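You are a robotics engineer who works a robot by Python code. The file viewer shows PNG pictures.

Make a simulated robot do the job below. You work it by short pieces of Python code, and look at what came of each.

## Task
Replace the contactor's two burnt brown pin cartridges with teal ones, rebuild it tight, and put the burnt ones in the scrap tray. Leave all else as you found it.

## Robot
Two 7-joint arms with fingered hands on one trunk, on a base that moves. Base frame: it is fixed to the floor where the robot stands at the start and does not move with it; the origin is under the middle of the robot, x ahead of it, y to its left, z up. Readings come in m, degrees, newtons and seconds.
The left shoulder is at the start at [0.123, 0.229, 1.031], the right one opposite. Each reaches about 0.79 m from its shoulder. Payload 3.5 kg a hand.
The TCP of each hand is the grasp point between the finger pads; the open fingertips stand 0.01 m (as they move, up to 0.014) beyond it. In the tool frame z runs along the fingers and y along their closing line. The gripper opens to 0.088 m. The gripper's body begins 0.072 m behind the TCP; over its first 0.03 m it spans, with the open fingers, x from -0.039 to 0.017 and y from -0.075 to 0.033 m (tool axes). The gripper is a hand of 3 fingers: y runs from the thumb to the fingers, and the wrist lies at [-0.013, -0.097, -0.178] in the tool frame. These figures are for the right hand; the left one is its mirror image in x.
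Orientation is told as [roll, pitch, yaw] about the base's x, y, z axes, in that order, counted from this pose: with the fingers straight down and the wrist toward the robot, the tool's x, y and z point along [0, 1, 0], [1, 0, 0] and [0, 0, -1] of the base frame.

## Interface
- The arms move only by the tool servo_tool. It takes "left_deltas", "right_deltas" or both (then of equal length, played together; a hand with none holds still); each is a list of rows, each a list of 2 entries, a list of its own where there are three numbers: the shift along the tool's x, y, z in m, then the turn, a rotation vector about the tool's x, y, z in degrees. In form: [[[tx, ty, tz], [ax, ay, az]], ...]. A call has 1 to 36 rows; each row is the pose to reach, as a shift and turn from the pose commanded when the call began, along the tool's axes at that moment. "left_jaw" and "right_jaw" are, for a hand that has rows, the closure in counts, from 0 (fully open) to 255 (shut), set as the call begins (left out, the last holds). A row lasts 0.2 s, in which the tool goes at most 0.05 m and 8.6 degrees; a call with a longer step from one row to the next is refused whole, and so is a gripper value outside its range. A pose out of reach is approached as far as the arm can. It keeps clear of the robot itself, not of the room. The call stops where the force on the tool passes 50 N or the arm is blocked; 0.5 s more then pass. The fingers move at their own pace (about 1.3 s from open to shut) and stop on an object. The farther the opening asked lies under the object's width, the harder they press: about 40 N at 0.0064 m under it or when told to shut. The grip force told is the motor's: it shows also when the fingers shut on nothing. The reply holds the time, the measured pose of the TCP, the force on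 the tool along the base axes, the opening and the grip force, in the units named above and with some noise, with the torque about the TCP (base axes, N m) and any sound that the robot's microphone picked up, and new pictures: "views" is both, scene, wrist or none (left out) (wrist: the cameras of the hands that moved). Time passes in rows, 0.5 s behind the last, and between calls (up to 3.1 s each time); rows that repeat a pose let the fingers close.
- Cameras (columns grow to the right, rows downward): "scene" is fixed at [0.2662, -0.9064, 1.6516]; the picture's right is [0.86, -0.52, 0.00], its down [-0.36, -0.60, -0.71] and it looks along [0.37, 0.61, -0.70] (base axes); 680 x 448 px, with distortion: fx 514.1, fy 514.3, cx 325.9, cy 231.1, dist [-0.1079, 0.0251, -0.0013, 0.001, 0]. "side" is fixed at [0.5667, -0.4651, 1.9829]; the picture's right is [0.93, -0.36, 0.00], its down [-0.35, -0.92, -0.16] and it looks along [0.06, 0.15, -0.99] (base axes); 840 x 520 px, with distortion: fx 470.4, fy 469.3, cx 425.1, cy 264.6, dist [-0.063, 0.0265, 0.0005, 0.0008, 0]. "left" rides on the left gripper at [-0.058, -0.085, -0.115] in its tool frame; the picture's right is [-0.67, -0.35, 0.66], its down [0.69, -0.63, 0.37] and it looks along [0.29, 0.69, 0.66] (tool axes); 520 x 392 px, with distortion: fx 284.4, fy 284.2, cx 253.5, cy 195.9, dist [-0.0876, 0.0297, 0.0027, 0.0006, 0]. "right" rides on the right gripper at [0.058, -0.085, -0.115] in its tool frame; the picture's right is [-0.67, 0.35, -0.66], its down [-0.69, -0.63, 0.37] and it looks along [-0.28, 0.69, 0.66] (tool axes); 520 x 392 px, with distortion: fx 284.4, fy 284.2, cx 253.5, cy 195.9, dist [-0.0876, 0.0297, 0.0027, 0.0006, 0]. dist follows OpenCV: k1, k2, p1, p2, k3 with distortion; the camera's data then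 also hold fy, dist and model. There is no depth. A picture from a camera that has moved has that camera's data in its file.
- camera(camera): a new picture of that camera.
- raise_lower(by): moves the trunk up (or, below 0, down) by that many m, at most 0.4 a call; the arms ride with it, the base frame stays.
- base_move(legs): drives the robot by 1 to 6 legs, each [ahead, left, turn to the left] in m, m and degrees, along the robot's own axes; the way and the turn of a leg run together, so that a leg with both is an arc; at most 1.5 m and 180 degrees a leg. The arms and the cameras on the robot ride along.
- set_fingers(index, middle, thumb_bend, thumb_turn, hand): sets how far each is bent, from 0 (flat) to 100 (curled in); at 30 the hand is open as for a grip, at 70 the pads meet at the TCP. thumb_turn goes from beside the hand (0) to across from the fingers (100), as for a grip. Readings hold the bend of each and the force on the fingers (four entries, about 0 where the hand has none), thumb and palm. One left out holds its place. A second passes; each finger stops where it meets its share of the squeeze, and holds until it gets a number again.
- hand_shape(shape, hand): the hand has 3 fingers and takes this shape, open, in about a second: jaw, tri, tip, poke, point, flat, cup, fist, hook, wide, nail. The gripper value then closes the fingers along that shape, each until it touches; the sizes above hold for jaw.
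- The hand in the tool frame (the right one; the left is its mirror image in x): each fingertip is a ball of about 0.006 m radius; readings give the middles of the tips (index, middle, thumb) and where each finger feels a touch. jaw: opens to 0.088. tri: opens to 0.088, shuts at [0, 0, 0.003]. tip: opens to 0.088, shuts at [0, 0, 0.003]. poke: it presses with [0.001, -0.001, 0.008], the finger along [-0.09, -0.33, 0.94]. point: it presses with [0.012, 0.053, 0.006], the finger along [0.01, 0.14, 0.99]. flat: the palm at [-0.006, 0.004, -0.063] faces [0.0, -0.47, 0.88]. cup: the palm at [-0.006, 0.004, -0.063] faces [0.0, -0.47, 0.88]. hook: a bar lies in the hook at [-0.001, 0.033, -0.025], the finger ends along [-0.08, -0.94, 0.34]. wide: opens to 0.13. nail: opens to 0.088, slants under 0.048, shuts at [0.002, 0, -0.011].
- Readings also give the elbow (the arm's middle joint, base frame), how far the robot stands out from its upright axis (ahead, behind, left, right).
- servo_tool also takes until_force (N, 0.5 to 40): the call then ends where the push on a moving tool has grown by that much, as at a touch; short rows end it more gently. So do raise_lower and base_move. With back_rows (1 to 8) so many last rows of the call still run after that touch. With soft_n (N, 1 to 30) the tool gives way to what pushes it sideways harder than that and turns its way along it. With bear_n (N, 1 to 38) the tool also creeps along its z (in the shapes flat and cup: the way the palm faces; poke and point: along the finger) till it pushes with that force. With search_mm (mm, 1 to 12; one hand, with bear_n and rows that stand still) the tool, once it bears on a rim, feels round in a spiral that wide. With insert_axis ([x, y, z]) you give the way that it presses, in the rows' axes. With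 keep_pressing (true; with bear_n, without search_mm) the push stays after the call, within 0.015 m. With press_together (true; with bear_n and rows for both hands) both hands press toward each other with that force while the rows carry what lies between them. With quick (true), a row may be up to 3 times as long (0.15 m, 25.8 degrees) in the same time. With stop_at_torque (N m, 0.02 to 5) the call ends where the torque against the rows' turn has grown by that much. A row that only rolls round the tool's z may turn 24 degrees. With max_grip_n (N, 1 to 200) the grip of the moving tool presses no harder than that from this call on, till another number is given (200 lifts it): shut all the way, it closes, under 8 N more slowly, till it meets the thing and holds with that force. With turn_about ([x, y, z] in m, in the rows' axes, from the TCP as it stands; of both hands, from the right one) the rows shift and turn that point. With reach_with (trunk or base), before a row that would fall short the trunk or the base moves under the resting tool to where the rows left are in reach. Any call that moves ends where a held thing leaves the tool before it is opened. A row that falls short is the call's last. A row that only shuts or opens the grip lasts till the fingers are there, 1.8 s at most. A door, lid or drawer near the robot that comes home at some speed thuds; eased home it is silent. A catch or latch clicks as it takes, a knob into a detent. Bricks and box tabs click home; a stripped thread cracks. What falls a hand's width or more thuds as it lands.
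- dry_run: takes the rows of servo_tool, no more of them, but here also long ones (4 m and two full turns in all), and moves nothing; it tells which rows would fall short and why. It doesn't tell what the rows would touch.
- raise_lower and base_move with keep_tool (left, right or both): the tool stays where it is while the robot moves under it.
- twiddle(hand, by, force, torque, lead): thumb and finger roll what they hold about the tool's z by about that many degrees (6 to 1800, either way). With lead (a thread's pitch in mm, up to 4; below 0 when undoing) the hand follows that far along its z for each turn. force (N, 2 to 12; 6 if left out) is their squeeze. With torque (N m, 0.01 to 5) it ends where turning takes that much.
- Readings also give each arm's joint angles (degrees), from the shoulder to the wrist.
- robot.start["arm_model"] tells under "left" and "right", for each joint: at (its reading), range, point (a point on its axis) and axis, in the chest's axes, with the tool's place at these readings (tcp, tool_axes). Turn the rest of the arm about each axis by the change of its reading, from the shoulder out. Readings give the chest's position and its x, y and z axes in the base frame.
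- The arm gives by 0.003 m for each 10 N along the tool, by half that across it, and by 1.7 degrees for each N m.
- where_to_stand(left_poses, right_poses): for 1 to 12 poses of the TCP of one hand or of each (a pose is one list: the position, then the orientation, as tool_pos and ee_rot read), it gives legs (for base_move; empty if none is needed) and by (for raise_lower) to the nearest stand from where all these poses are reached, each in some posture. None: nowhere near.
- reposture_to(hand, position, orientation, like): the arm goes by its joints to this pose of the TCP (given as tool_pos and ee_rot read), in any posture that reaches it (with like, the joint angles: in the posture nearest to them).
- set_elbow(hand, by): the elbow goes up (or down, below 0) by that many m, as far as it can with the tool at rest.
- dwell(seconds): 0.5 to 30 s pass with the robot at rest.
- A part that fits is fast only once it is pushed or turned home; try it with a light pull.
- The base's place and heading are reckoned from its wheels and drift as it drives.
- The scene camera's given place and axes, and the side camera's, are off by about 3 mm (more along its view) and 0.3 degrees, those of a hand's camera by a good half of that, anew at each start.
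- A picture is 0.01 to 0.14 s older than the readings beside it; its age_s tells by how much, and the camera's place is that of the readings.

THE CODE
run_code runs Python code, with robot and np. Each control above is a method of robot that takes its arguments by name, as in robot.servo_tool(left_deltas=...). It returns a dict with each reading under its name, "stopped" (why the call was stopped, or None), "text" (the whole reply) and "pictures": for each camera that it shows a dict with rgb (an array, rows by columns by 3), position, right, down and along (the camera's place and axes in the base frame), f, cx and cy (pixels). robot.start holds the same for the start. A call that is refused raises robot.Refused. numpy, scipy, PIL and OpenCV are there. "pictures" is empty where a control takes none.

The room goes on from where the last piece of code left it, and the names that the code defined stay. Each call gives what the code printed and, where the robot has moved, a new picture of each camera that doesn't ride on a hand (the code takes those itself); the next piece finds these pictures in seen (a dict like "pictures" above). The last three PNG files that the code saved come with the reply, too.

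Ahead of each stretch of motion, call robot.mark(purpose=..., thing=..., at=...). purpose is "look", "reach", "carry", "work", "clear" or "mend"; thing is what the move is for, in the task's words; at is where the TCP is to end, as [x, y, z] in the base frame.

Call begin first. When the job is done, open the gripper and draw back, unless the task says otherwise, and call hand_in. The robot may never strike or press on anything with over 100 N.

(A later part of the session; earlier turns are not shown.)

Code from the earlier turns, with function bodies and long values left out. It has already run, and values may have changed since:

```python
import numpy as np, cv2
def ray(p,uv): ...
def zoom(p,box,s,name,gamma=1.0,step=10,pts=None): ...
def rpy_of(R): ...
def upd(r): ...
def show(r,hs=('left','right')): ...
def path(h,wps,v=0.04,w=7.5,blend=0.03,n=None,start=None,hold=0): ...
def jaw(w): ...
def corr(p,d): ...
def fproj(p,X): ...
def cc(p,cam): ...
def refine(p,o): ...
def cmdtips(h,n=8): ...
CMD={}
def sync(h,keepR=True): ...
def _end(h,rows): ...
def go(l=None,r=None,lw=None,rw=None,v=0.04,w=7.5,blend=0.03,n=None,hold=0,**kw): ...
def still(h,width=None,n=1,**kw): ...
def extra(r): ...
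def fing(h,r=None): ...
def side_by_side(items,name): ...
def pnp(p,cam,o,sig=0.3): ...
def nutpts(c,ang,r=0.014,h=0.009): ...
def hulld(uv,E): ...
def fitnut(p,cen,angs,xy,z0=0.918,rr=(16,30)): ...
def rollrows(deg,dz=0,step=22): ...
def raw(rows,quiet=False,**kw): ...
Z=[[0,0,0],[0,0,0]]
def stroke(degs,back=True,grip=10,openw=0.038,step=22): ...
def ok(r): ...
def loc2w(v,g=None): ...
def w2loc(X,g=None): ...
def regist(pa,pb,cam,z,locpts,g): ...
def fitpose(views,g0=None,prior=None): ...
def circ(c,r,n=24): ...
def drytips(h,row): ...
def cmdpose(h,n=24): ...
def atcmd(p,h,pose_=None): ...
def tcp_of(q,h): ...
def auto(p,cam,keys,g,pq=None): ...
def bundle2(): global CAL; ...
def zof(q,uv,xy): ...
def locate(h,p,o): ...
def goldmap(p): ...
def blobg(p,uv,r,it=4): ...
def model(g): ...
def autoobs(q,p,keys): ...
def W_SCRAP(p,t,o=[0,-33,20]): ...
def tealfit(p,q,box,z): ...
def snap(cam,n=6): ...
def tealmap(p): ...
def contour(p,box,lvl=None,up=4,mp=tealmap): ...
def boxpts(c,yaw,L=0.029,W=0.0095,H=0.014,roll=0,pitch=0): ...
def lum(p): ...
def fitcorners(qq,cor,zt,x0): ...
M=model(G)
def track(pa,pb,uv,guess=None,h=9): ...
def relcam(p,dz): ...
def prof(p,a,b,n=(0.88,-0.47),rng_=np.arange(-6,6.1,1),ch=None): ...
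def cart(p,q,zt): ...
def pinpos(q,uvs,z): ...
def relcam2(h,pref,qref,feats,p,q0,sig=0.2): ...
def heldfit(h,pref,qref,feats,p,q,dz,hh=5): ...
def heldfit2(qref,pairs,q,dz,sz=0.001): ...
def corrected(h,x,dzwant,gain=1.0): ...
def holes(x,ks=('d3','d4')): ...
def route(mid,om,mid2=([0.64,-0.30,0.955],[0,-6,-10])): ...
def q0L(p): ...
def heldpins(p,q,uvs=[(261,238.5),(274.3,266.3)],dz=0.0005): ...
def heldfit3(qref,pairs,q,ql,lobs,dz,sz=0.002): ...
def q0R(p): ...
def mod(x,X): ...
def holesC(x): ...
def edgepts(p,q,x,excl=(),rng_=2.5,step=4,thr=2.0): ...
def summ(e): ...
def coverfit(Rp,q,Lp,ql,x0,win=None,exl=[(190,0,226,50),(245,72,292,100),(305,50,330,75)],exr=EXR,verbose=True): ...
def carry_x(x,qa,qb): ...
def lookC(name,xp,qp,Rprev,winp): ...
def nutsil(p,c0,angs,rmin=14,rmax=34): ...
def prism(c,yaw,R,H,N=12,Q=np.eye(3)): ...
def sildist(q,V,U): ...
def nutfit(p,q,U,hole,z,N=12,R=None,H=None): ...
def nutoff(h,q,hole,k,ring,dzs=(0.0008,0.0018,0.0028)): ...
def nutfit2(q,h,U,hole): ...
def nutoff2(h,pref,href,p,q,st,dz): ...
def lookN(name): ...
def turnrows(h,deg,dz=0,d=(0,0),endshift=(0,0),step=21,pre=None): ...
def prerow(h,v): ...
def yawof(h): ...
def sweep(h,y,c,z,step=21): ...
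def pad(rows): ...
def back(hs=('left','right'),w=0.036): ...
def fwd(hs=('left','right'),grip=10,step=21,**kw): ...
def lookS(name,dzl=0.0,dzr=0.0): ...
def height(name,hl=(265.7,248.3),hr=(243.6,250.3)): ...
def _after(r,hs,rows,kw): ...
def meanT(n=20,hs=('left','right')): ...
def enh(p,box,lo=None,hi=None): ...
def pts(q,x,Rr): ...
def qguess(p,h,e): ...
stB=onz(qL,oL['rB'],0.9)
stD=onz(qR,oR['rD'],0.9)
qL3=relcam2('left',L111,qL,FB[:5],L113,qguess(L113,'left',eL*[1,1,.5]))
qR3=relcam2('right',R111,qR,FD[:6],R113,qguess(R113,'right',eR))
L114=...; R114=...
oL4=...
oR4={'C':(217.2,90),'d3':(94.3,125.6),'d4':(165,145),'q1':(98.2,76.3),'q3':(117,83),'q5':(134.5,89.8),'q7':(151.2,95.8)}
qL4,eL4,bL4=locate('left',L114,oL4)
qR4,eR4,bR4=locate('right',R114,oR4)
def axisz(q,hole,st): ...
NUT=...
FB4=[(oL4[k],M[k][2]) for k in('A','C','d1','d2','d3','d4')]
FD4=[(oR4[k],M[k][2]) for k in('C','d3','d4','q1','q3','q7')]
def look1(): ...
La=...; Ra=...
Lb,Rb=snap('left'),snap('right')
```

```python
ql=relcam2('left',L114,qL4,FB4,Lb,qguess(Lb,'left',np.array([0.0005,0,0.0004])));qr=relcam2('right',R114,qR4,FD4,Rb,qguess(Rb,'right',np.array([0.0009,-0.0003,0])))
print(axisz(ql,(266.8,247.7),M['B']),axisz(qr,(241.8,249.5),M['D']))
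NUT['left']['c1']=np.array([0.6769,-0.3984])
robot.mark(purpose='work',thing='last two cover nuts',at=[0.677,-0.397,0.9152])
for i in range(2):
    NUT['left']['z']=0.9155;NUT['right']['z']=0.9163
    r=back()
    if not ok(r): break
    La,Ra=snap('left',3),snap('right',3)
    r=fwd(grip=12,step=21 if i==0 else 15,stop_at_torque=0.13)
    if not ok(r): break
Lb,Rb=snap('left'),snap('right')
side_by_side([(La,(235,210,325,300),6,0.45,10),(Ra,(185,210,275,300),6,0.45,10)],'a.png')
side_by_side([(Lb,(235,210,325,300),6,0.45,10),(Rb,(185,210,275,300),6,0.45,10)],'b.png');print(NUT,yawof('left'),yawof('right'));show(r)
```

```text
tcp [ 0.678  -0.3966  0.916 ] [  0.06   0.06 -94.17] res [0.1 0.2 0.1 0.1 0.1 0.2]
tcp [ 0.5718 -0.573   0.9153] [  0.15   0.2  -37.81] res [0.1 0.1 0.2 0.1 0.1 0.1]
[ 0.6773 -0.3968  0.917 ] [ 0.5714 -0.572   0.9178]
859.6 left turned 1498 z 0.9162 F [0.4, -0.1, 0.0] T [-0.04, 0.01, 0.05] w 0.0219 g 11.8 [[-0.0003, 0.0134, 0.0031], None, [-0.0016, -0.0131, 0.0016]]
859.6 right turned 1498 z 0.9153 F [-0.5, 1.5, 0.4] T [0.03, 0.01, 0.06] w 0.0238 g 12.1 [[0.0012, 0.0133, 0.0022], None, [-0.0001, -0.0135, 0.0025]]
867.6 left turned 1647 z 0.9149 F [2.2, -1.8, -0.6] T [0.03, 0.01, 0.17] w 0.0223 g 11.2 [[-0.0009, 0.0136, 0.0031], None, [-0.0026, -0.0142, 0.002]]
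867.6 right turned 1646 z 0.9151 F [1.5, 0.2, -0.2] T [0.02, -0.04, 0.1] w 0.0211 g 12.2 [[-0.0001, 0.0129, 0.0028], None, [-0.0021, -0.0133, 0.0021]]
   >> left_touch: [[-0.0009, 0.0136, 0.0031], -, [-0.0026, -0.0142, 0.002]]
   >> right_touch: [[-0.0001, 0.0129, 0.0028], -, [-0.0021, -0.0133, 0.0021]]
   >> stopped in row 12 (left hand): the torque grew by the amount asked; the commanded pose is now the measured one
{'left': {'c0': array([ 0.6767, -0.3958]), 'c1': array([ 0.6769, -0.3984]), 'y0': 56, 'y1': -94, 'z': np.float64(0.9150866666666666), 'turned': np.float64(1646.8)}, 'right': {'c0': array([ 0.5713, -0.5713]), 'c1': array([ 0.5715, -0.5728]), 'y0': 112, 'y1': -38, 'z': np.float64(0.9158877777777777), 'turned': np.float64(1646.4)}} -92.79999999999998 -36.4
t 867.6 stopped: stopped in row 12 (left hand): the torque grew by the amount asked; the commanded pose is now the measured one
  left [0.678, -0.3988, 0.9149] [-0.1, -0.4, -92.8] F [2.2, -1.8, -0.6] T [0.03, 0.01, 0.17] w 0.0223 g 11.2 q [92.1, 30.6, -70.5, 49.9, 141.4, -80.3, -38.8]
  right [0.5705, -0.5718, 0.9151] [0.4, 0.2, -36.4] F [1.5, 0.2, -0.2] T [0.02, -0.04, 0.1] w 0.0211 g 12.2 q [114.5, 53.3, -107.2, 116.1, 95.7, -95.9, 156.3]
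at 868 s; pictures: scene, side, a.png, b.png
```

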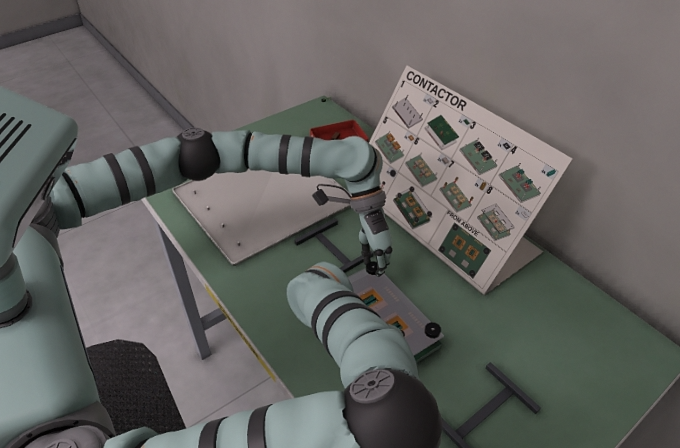

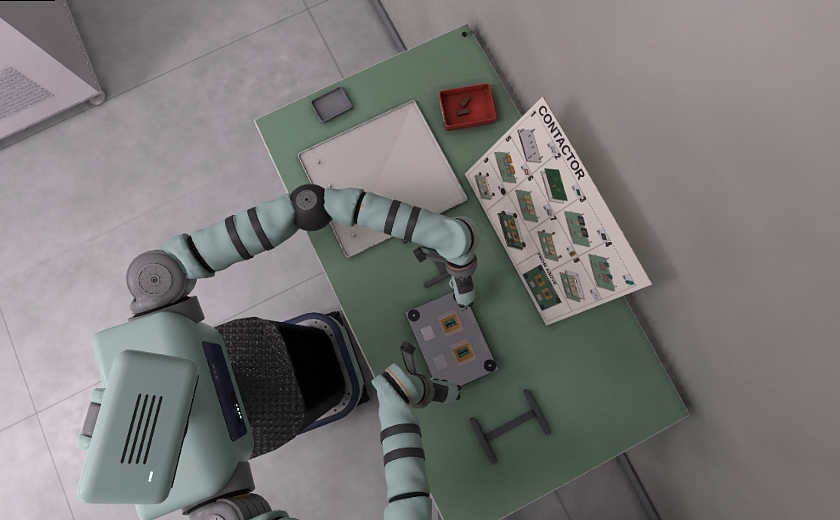

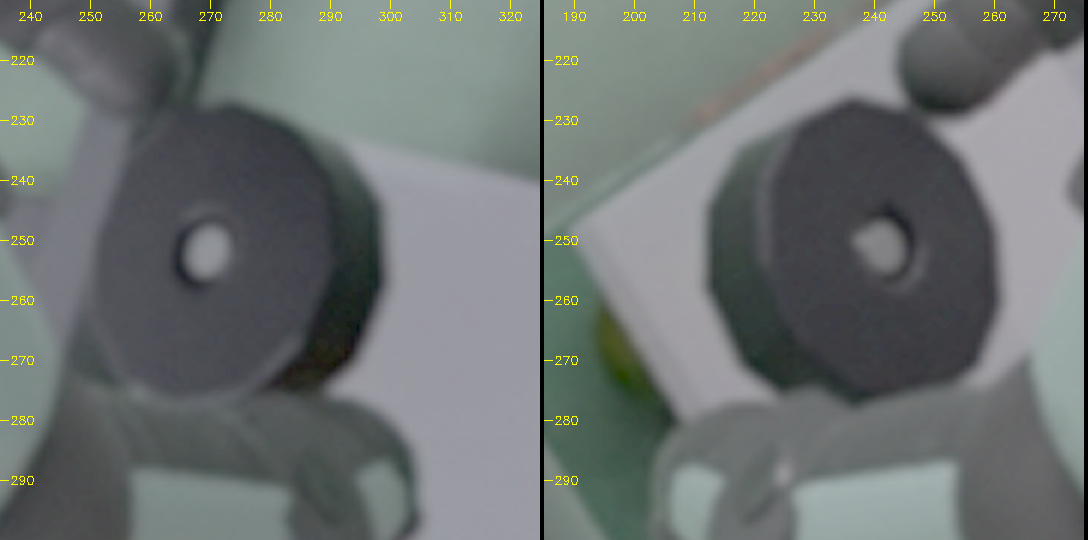

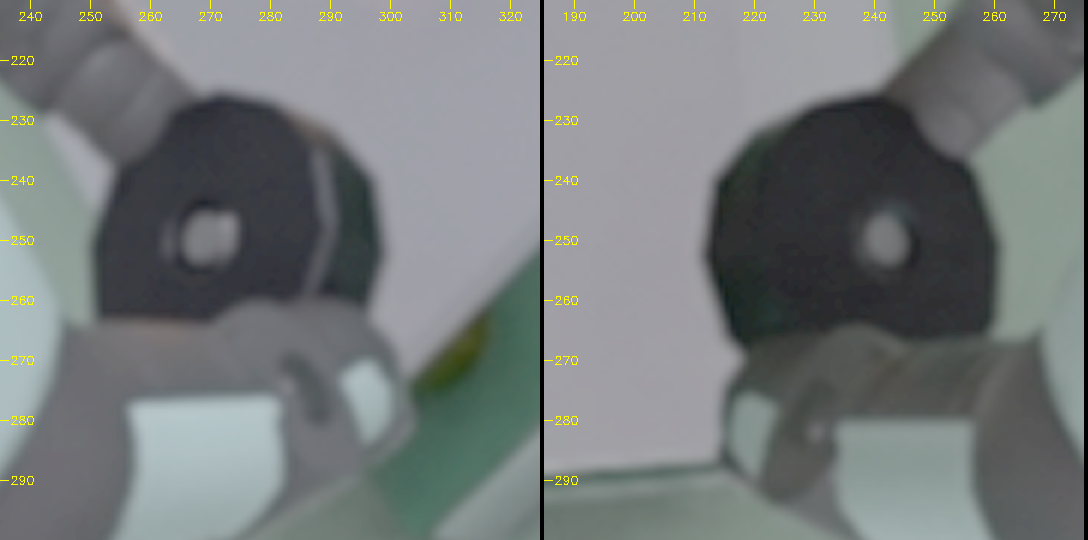

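```python
print([ (j['at'],j['range']) for j in robot.start['arm_model']['right']['joints']] if 'joints' in robot.start['arm_model']['right'] else robot.start['arm_model']['right'])
for h,deg in(('left',-11),('left',-16),('right',-24),('right',-30)):
    print(h,deg,robot.dry_run(**{h+'_deltas':turnrows(h,deg,0,(0,0),step=6)})['text'].split('\n')[0])
fing('left');fing('right');print(CMD['left'][0],CMD['right'][0],rpy_of(CMD['left'][1]),rpy_of(CMD['right'][1]))
```

```text
{'at': [-57.02, 72.24, 104.94, 126.65, 135.26, -92.6, 42.52], 'range': [[-66.0, 170.0], [-23.0, 147.0], [-147.0, 147.0], [2.0, 144.0], [-164.0, 164.0], [-164.0, 164.0], [-172.0, 172.0]], 'point': [[0.0367, -0.1712, 0.0008], [0.0199, -0.2359, 0.0095], [-0.0235, -0.3149, 0.0045], [-0.1098, -0.5091, 0.0154], [-0.0475, -0.5121, 0.0882], [0.0897, -0.463, 0.217], [0.1354, -0.4632, 0.1863]], 'axis': [[-0.0014, -0.9548, 0.2971], [-0.5465, 0.2496, 0.7994], [-0.4809, -0.875, -0.0556], [-0.7048, 0.3481, 0.6181], [0.7055, 0.2524, 0.6623], [0.7409, -0.6382, 0.2092], [0.8303, -0.0024, -0.5573]], 'slides': [False, False, False, False, False, False, False], 'tcp': [0.2395, -0.4509, 0.0807], 'tool_axes': [[0.0008, 1.0, -0.0031], [0.9448, 0.0002, 0.3278], [0.3278, -0.0032, -0.9448]]}
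left -11 every row is in reach
left -16 every row is in reach
right -24 every row is in reach
right -30 every row is in reach
   left tips [[0.0012, 0.016, 0.0032], [0.0079, -0.0017, -0.0495], [-0.0031, -0.0168, 0.0026]] ff [12.3, 0.0, 0.1, 0.0, 10.1, 0.1] bend [61.0, 100.0, 59.0, 99.0]
   right tips [[0.0, 0.016, 0.0028], [-0.007, -0.0022, -0.0483], [-0.0021, -0.0164, 0.0024]] ff [10.6, 0.0, 0.0, 0.0, 10.0, 0.0] bend [60.0, 100.0, 60.0, 100.0]
[ 0.6767 -0.3984  0.9159] [ 0.5707 -0.5722  0.9161] [ -0.1  -0.4 -92.8] [  0.4   0.2 -36.4]
at 868 s; pictures: scene, side
```

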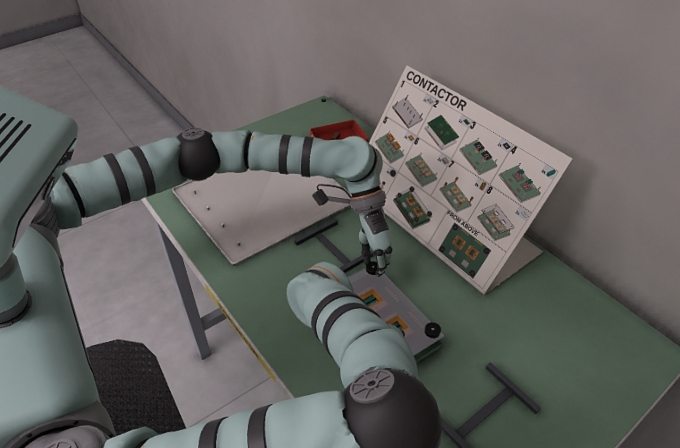

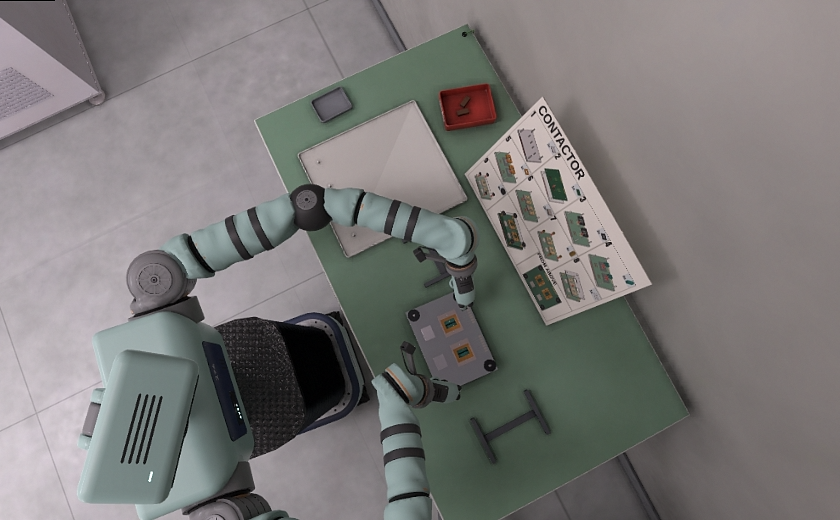

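```python
robot.mark(purpose='work',thing='last two cover nuts',at=[0.677,-0.398,0.9152])
def trows(h,deg,N):
    return [[[0,0,0],[0,0,-deg*s]] for s in np.cumsum(np.r_[.6,np.ones(N-2),.5])/(N-0.9)]
rows={'left':trows('left',-11,4),'right':trows('right',-22,4)}
r=raw(rows,max_grip_n=13);fing('left');fing('right')
T={h:r[h+'_wrist_torque'][2] for h in rows};print(T)
Lc,Rc=robot.camera(camera='left')['pictures']['left'],robot.camera(camera='right')['pictures']['right']
more={h:trows(h,-float(np.clip((0.225-T[h])/0.005,4,10)),3) for h in rows if 0.12<T[h]<0.195 and r[h+'_gripper_width']>0.017}
if more and ok(r):
    r=raw(more,max_grip_n=13);T.update({h:r[h+'_wrist_torque'][2] for h in more});print(T)
    for h in more: fing(h)
done=[h for h in T if T[h]>=0.19]
if done:
    robot.mark(purpose='clear',thing='last two cover nuts',at=CMD[done[0]][0].round(4).tolist())
    r=raw({h:[Z] for h in done},**{h+'_jaw':jaw(0.042) for h in done})
Lb,Rb=snap('left'),snap('right')
side_by_side([(Lc,(235,210,325,300),6,0.45,10),(Rc,(185,210,275,300),6,0.45,10)],'a.png')
side_by_side([(Lb,(235,210,325,300),6,0.45,10),(Rb,(185,210,275,300),6,0.45,10)],'b.png');print(done,yawof('left'),yawof('right'))
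```

```text
t 868.8 stopped: None
  left [0.6782, -0.3989, 0.9152] [-0.2, -0.7, -103.2] F [-1.4, -1.7, -0.4] T [0.04, -0.02, 0.23] w 0.0207 g 12.9 q [91.7, 23.4, -62.0, 36.5, 143.2, -95.6, -46.7]
  right [0.5713, -0.5715, 0.9159] [0.6, 0.2, -58.3] F [0.1, -1.0, 0.2] T [0.0, -0.01, 0.18] w 0.0217 g 12.7 q [121.5, 44.6, -115.4, 107.8, 112.3, -97.9, 172.9]
   >> left_touch: [[-0.0013, 0.0135, 0.0032], -, [-0.0019, -0.0135, 0.0021]]
   >> right_touch: [[-0.0011, 0.0131, 0.0031], -, [-0.0006, -0.0131, 0.002]]
   left tips [[0.0012, 0.016, 0.0032], [0.0079, -0.0017, -0.0495], [-0.0027, -0.0175, 0.0023]] ff [14.8, 0.0, 0.1, 0.0, 13.6, 0.0] bend [60.0, 100.0, 59.0, 100.0]
   right tips [[0.0, 0.016, 0.0028], [-0.007, -0.0022, -0.0483], [-0.0006, -0.0183, 0.0024]] ff [12.8, 0.1, 0.1, 0.1, 11.9, 0.0] bend [61.0, 100.0, 60.0, 100.0]
{'left': 0.23, 'right': 0.18}
t 870.1 stopped: None
  right [0.5712, -0.5717, 0.9159] [0.5, 0.4, -66.9] F [0.1, 0.0, -0.1] T [-0.01, -0.03, 0.17] w 0.0217 g 13.0 q [130.6, 37.4, -127.5, 104.0, 120.7, -87.1, 172.7]
   >> left_touch: [[-0.0013, 0.0129, 0.0018], -, [-0.0022, -0.0135, 0.0025]]
   >> right_touch: [[-0.0017, 0.0128, 0.0029], -, [-0.0004, -0.0133, 0.0019]]
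{'left': 0.23, 'right': 0.17}
   right tips [[0.0, 0.016, 0.0028], [-0.007, -0.0022, -0.0483], [-0.0021, -0.017, 0.0022]] ff [12.7, 0.0, 0.0, 0.0, 13.1, 0.1] bend [61.0, 100.0, 61.0, 100.0]
t 872.3 stopped: None
  left [0.6769, -0.3993, 0.916] [-0.3, -0.6, -103.7] F [0.2, 0.6, -0.2] T [-0.01, 0.01, -0.01] w 0.0421 g 0.1 q [91.8, 23.8, -62.0, 37.5, 143.2, -95.8, -46.3]
   >> left_mean force: [-0.26, -0.62, 0.03]
   >> right_mean force: [-0.41, 0.58, -0.03]
   >> right_touch: [[-0.0015, 0.0127, 0.003], -, [0.0001, -0.0133, 0.0018]]
['left'] -103.80027060278123 -67.39990806503313
at 872 s; pictures: scene, side, a.png, b.png
```

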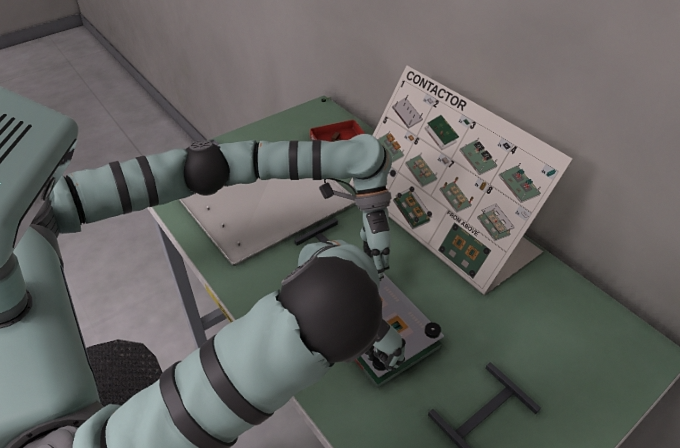

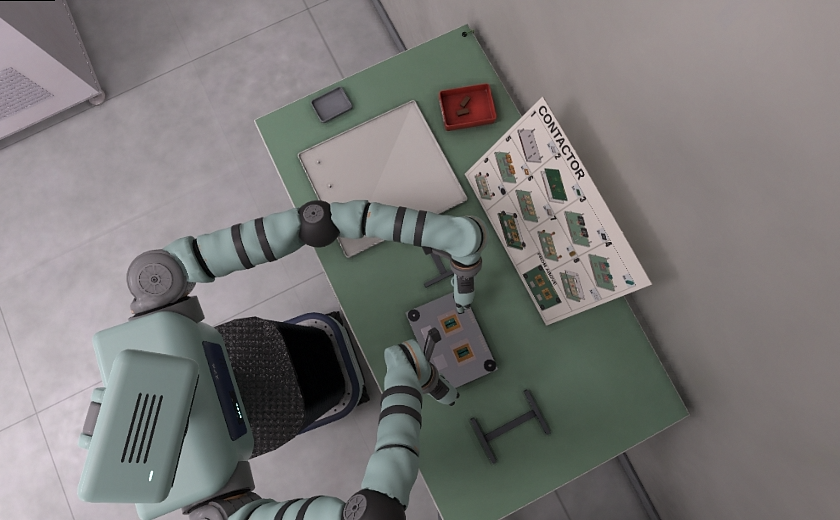

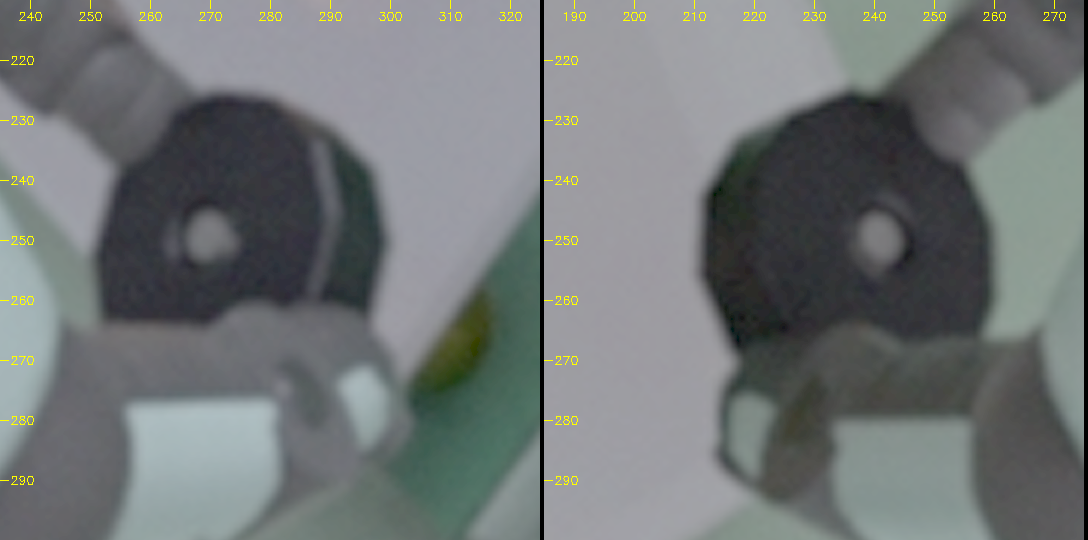

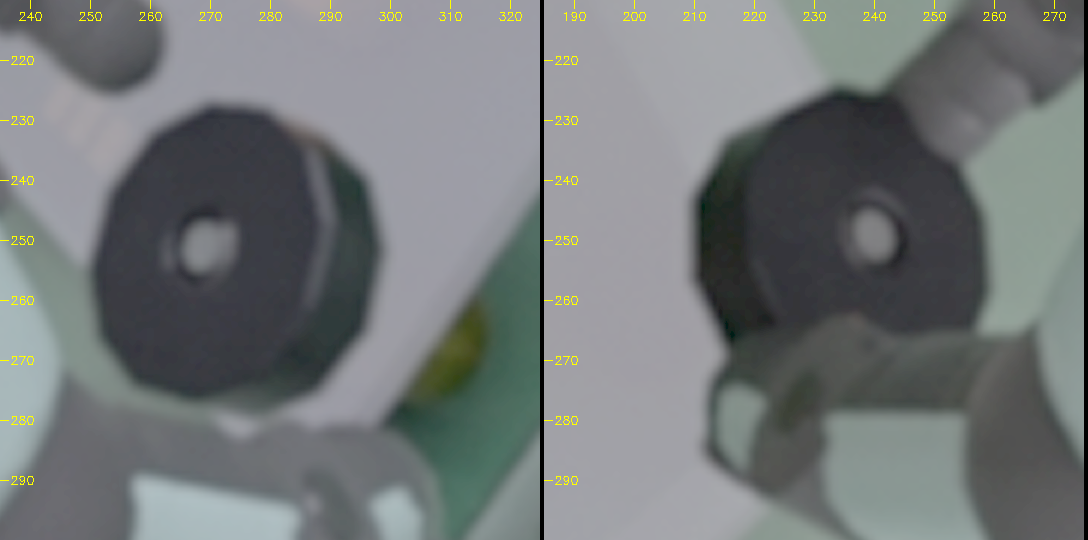

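```python
def phase(p,hole,pose_=None,ang=np.r_[np.arange(-25,25,5),np.arange(160,280,5)]):
    q=cc(p,'right') if pose_ is None else cc(atcmd(p,'right',pose_),'right')
    U=nutsil(p,(236,251),ang,14,30);x=nutfit2(q,'right',U,np.array(hole));print('  hand yaw',rpy_of(tcp_of(q,'right')[1]).round(1),x[:3].round(4));return q,U,x
q1,U1,x1=phase(Rc,(241.3,249.5));q2,U2,x2=phase(Rb,(240.2,249.0));q0_,U0,x0=phase(Ra,(242.5,251))
side_by_side([(Rc,(195,215,275,290),7,0.45,10,np.r_[U1,pts(q1,x1,tcp_of(q1,'right')[1])]),(Rb,(195,215,275,290),7,0.45,10,np.r_[U2,pts(q2,x2,tcp_of(q2,'right')[1])])],'a.png')
print(robot.camera(camera='right')['text'][:1500])
```

```text
right [ 0.0005 -0.0006 -0.0017] yaw 1.3 tilt about pinch 0.0 cost 0.5
  hand yaw [  0.5   0.2 -58.3] [ 0.5711 -0.5718  0.9176]
right [ 0.0013 -0.0011 -0.0019] yaw 25.1 tilt about pinch 0.4 cost 0.6
  hand yaw [  0.5   0.3 -66.9] [ 0.5698 -0.5726  0.9175]
right [-0.0001 -0.0013 -0.0024] yaw 22.9 tilt about pinch 0.8 cost 0.9
  hand yaw [  0.3  -0.2 112. ] [ 0.5688 -0.5727  0.9191]
taken
at 872 s; pictures: a.png
```

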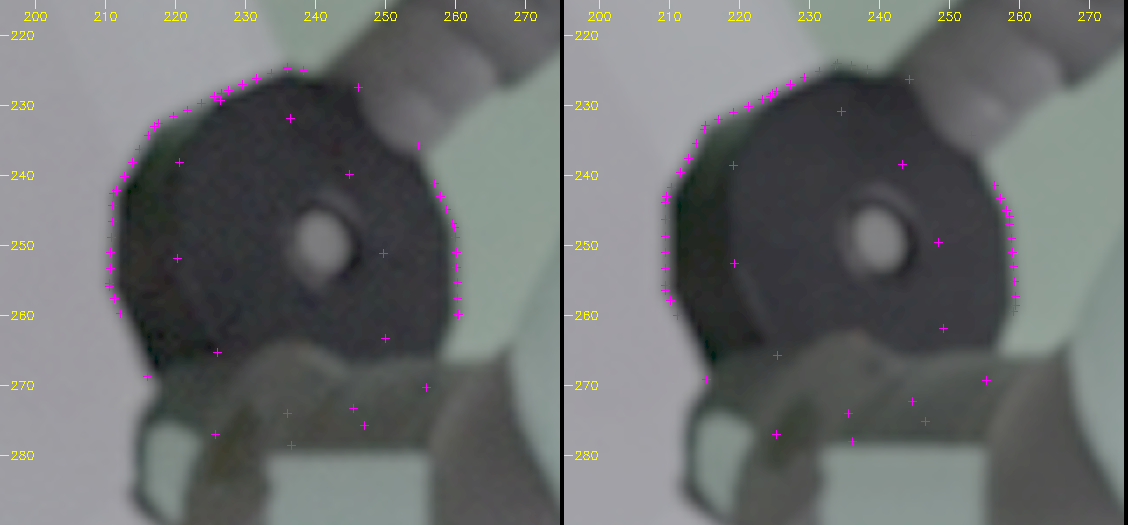

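```python
c=robot.camera(camera='right');print(list(c.keys()))
print([robot.camera(camera='right').get('right_wrist_torque') for i in range(6)])
Ln,Rn=snap('left'),snap('right')
ks=['rB','A','C','rD','d1','d2','d3','d4','brdA','brdB','brdC','brdD','p1','p4','p7','q1','q4','q7']
zoom(Ln,(130,20,470,320),3,'a.png',0.6,20,fproj(cc(atcmd(Ln,'left'),'left'),np.array([M[k] for k in ks])))
zoom(Rn,(60,20,400,320),3,'b.png',0.6,20,fproj(cc(atcmd(Rn,'right'),'right'),np.array([M[k] for k in ks])))
```

```text
['stopped', 'text', 'taken', 'pictures']
[None, None, None, None, None, None]
at 872 s; pictures: a.png, b.png
```

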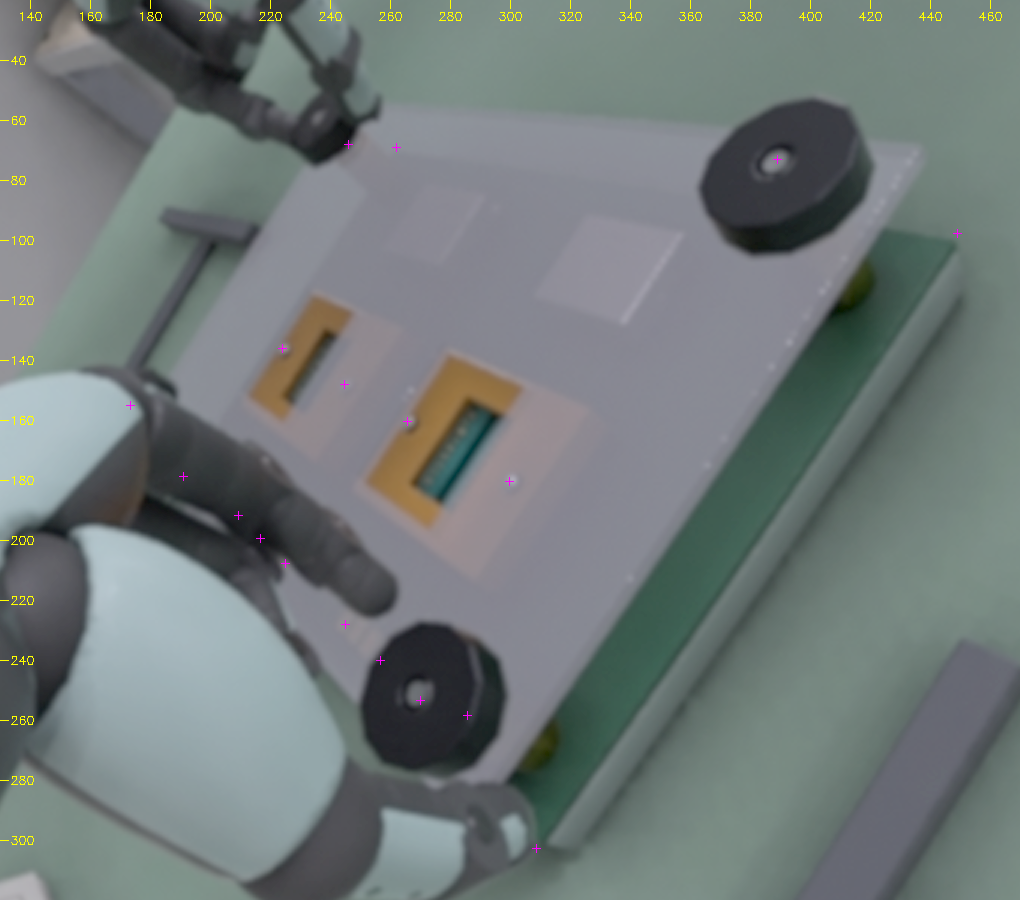

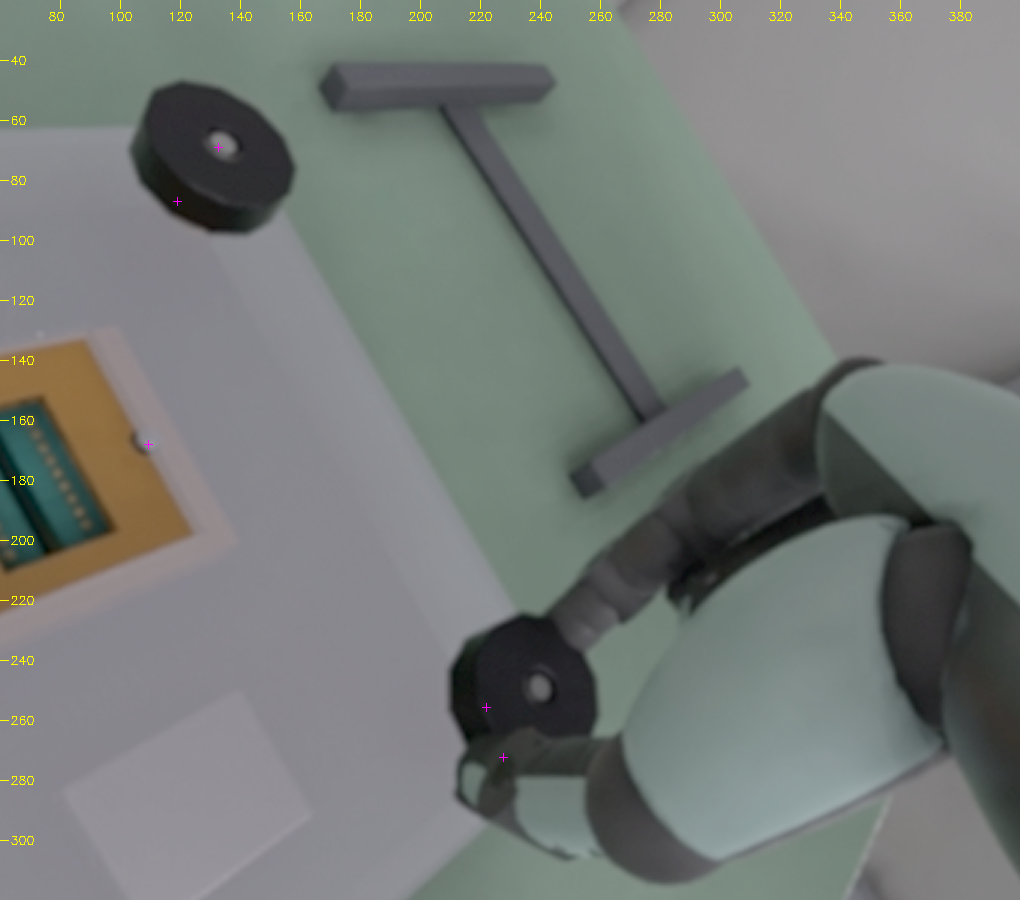

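```python
print(r['right_wrist_torque'],r['right_ee_rot'],r['right_gripper_width'],r['right_grip_force'])
d=robot.dwell(seconds=0.5);upd(d);print(d['text'])
```

```text
[-0.02, 0.0, 0.21] [0.5, 0.5, -66.8] 0.0217 13.3
t: 872.8
left_tool_pos: [0.677, -0.3992, 0.9159]
left_ee_rot: [-0.3, -0.7, -103.7]
left_ft_force: [0.0, 0.8, -0.1]
left_mean force: [0.05, 0.31, -0.21]
left_wrist_torque: [-0.01, -0.01, 0.01]
left_gripper_width: 0.0421
left_grip_force: 0.0
left_shape: tip
left_bend: [50.0, 93.0, 51.0, 100.0]
left_finger forces: [0.1, 0.1, 0.1, 0.0, 0.0, 0.0]
left_fingertips: [[-0.0006, 0.0265, 0.0028], [0.0084, -0.0032, -0.04], [-0.0006, -0.0284, 0.0018]]
left_joint angles: [91.8, 23.8, -62.0, 37.4, 143.3, -95.8, -46.3]
left_elbow: [0.4487, -0.1797, 1.0984]
right_tool_pos: [0.5692, -0.5732, 0.915]
right_ee_rot: [0.5, 0.5, -66.8]
right_ft_force: [-0.7, 0.7, 0.8]
right_mean force: [-0.73, 0.65, -0.1]
right_wrist_torque: [-0.01, -0.02, 0.2]
right_gripper_width: 0.0217
right_grip_force: 13.3
right_shape: tip
right_bend: [61.0, 100.0, 60.0, 100.0]
right_finger forces: [12.8, 0.1, 0.1, 0.0, 13.6, 0.0]
right_fingertips: [[0.0, 0.016, 0.0028], [-0.007, -0.0022, -0.0483], [0.0006, -0.0166, 0.0017]]
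right_touch: [[-0.0012, 0.0127, 0.0024], -, [-0.0007, -0.0129, 0.0021]]
right_joint angles: [130.7, 37.5, -127.5, 104.3, 120.6, -87.1, 172.8]
right_elbow: [0.4045, -0.676, 1.2891]
trunk travel left (down, up): [-0.196, 0.258]
robot x, y, heading: [0.0597, -0.412, -0.4]
stands out: [0.712, 0.23, 0.313, 0.321]
chest position: [0.0897, -0.4139, 1.1173]
chest axes: [[0.9834, -0.0076, -0.1811], [0.0077, 1.0, 0.0], [0.1811, -0.0014, 0.9835]]
at 873 s; pictures: scene, side
```

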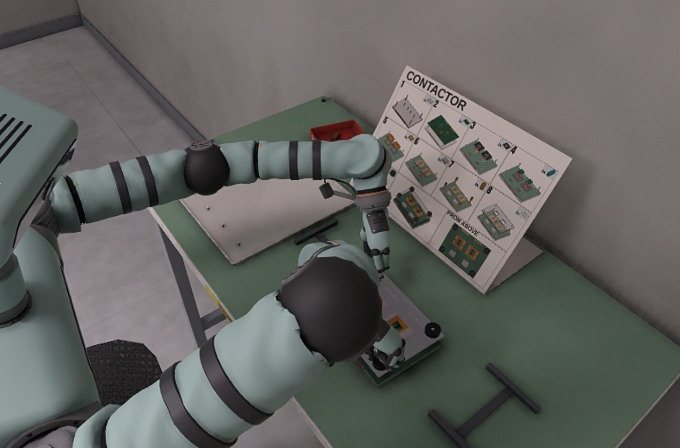

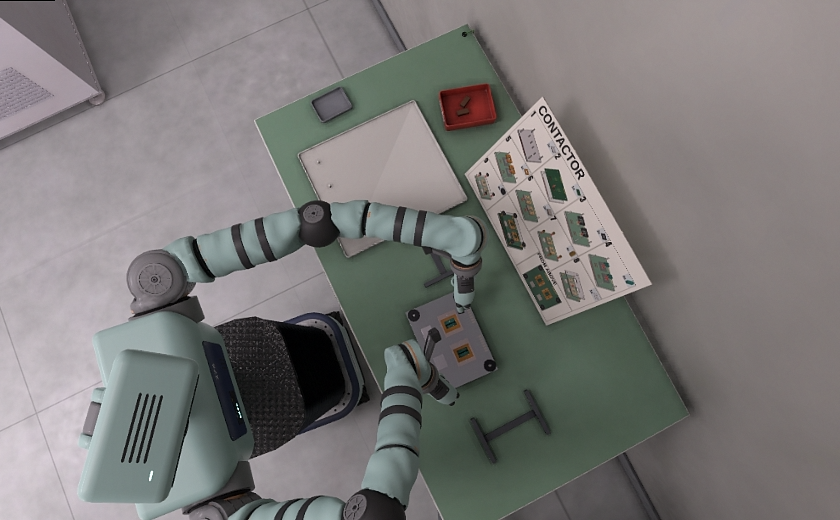

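```python
rr=trows('right',-5,2);print(robot.dry_run(right_deltas=rr)['text'].split('\n')[0])
pl=CMD['left'][0];prr=CMD['right'][0]
wl=[((pl[0],pl[1],0.975),None),((0.52,-0.22,1.03),(0,0,-20))]
wr=[((prr[0],prr[1],0.975),(0,0,-50)),((0.48,-0.68,1.03),(0,0,30))]
a=path('left',wl,start=CMD['left']);b=path('right',wr,start=CMD['right']);n=max(len(a),len(b))
a=path('left',wl,start=CMD['left'],n=n);b=path('right',wr,start=CMD['right'],n=n)
print(n,robot.dry_run(left_deltas=a,right_deltas=b)['text'])
```

```text
every row is in reach
15 every row is in reach
left fingertips at the last pose, as now bent (base frame): [[0.546, -0.229, 1.027], [0.52, -0.211, 1.07], [0.494, -0.21, 1.028]]
right fingertips at the last pose, as now bent (base frame): [[0.494, -0.672, 1.026], [0.481, -0.687, 1.078], [0.465, -0.688, 1.027]]
at 873 s; pictures: scene, side
```

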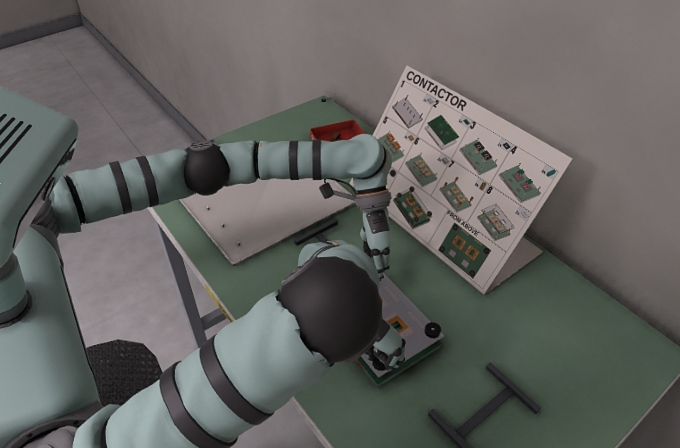

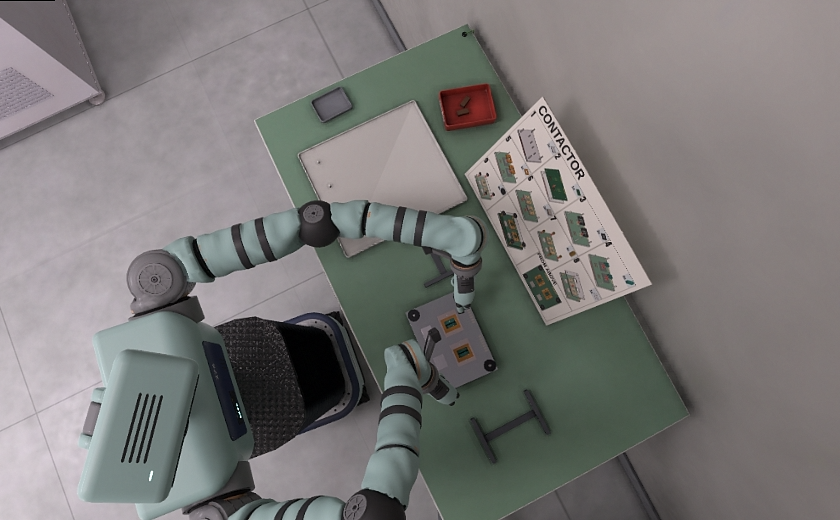

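```python
robot.mark(purpose='work',thing='last cover nut',at=CMD['right'][0].round(4).tolist())
r=raw({'right':trows('right',-5,2)},max_grip_n=13);fing('right')
Rc=robot.camera(camera='right')['pictures']['right']
TD=r['right_wrist_torque'][2]
robot.mark(purpose='clear',thing='last cover nut',at=CMD['right'][0].round(4).tolist())
r=raw({'right':[Z]},right_jaw=jaw(0.042))
Rb=snap('right');q2,U2,x2=phase(Rb,(240.2,249.0))
side_by_side([(Rc,(185,210,275,300),6,0.45,10),(Rb,(185,210,275,300),6,0.45,10)],'a.png')
```

```text
t 873.6 stopped: None
  right [0.5695, -0.5732, 0.9152] [0.5, 0.4, -71.9] F [-1.9, 0.6, 0.4] T [-0.02, 0.0, 0.22] w 0.0217 g 13.2 q [133.2, 33.9, -131.8, 101.6, 126.1, -83.9, 172.6]
   >> right_touch: [[-0.0009, 0.0128, 0.0036], -, [0.0005, -0.0142, 0.0016]]
   right tips [[0.0, 0.016, 0.0028], [-0.007, -0.0022, -0.0483], [0.0006, -0.0166, 0.0017]] ff [12.5, 0.0, 0.1, 0.0, 14.4, 0.1] bend [61.0, 100.0, 60.0, 100.0]
t 875.0 stopped: None
  right [0.5709, -0.5729, 0.9148] [0.3, 0.5, -72.2] F [-0.3, 0.3, 0.3] T [0.01, 0.03, 0.0] w 0.0414 g 0.1 q [133.2, 33.8, -131.8, 101.4, 126.5, -84.1, 172.7]
   >> left_mean force: [-0.27, -0.09, -0.06]
   >> right_mean force: [-0.43, 0.01, -0.41]
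right [-0.     -0.0002  0.    ] yaw 21.6 tilt about pinch -2.2 cost 7.7
  hand yaw [  0.4   0.4 -72.2] [ 0.5702 -0.5733  0.9177]
at 875 s; pictures: scene, side, a.png
```

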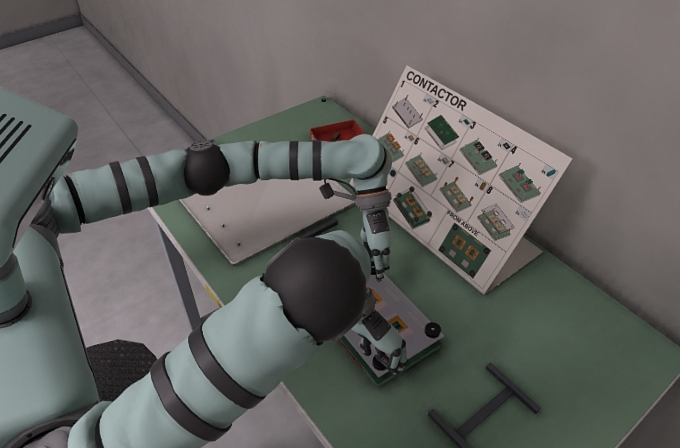

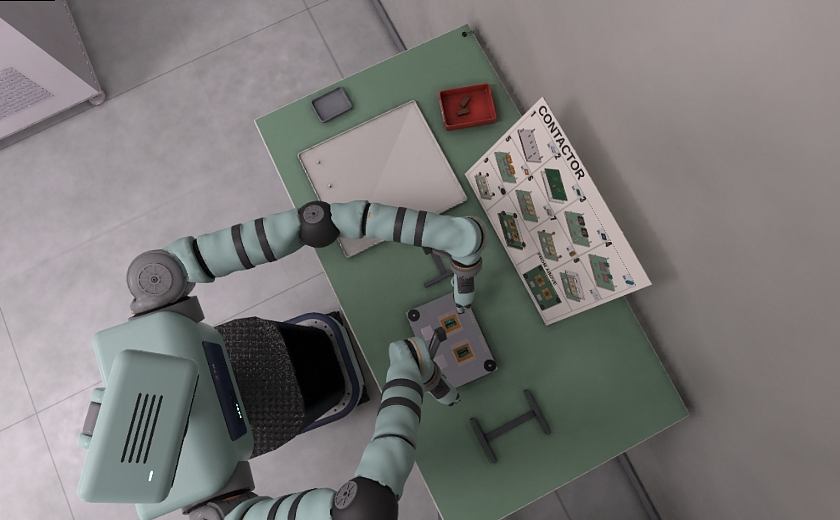

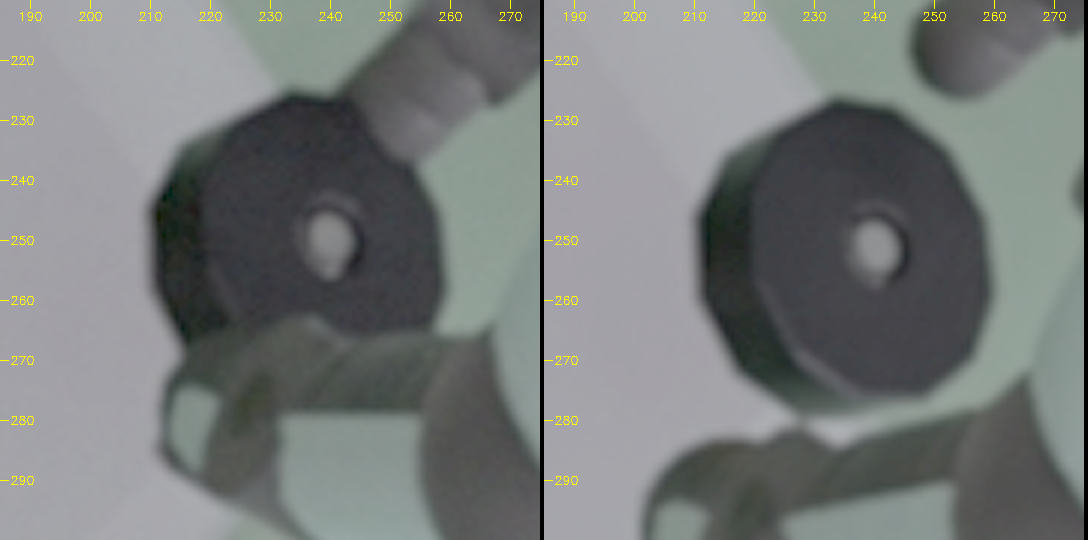

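```python
pl=CMD['left'][0];prr=CMD['right'][0]
wl=[((pl[0],pl[1],0.975),None),((0.52,-0.22,1.03),(0,0,-20))]
wr=[((prr[0],prr[1],0.975),(0,0,-52)),((0.48,-0.68,1.03),(0,0,30))]
a=path('left',wl,start=CMD['left']);b=path('right',wr,start=CMD['right']);n=max(len(a),len(b))
a=path('left',wl,start=CMD['left'],n=n);b=path('right',wr,start=CMD['right'],n=n)
t=robot.dry_run(left_deltas=a,right_deltas=b)['text'];print(t.split('\n')[0])
if t.startswith('every row'):
    robot.mark(purpose='clear',thing='contactor',at=[0.52,-0.22,1.03])
    r=go(l=wl,r=wr,lw=0.088,rw=0.088,n=n)
    S=snap('scene');D_=snap('side');Lz,Rz=snap('left'),snap('right')
    side_by_side([(S,(300,250,460,395),5,0.7,20),(D_,(395,280,510,400),6,0.7,20)],'a.png')
    side_by_side([(D_,(295,70,510,270),4,0.7,20),(S,(295,110,385,170),5,0.7,20)],'b.png')
    side_by_side([(Lz,(0,0,520,392),1,0.7,50),(Rz,(0,0,520,392),1,0.7,50)],'c.png')
```

```text
every row is in reach
t 879.1 stopped: None
  left [0.5207, -0.2197, 1.03] [-0.4, 0.2, -20.1] F [0.1, -0.1, 0.2] T [-0.02, -0.04, 0.04] w 0.0784 g 0.2 q [94.1, 87.9, -66.9, 131.4, 100.7, -75.9, 74.0]
  right [0.4804, -0.6816, 1.0298] [0.0, -0.2, 29.7] F [-0.4, 0.8, 0.7] T [0.0, -0.01, 0.04] w 0.082 g 0.0 q [138.4, 107.0, -120.4, 134.0, 108.3, -56.2, 38.0]
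   cmd {'left': array([ 0.52, -0.22,  1.03]), 'right': array([ 0.48, -0.68,  1.03])}
at 883 s; pictures: scene, side, a.png, b.png, c.png
```

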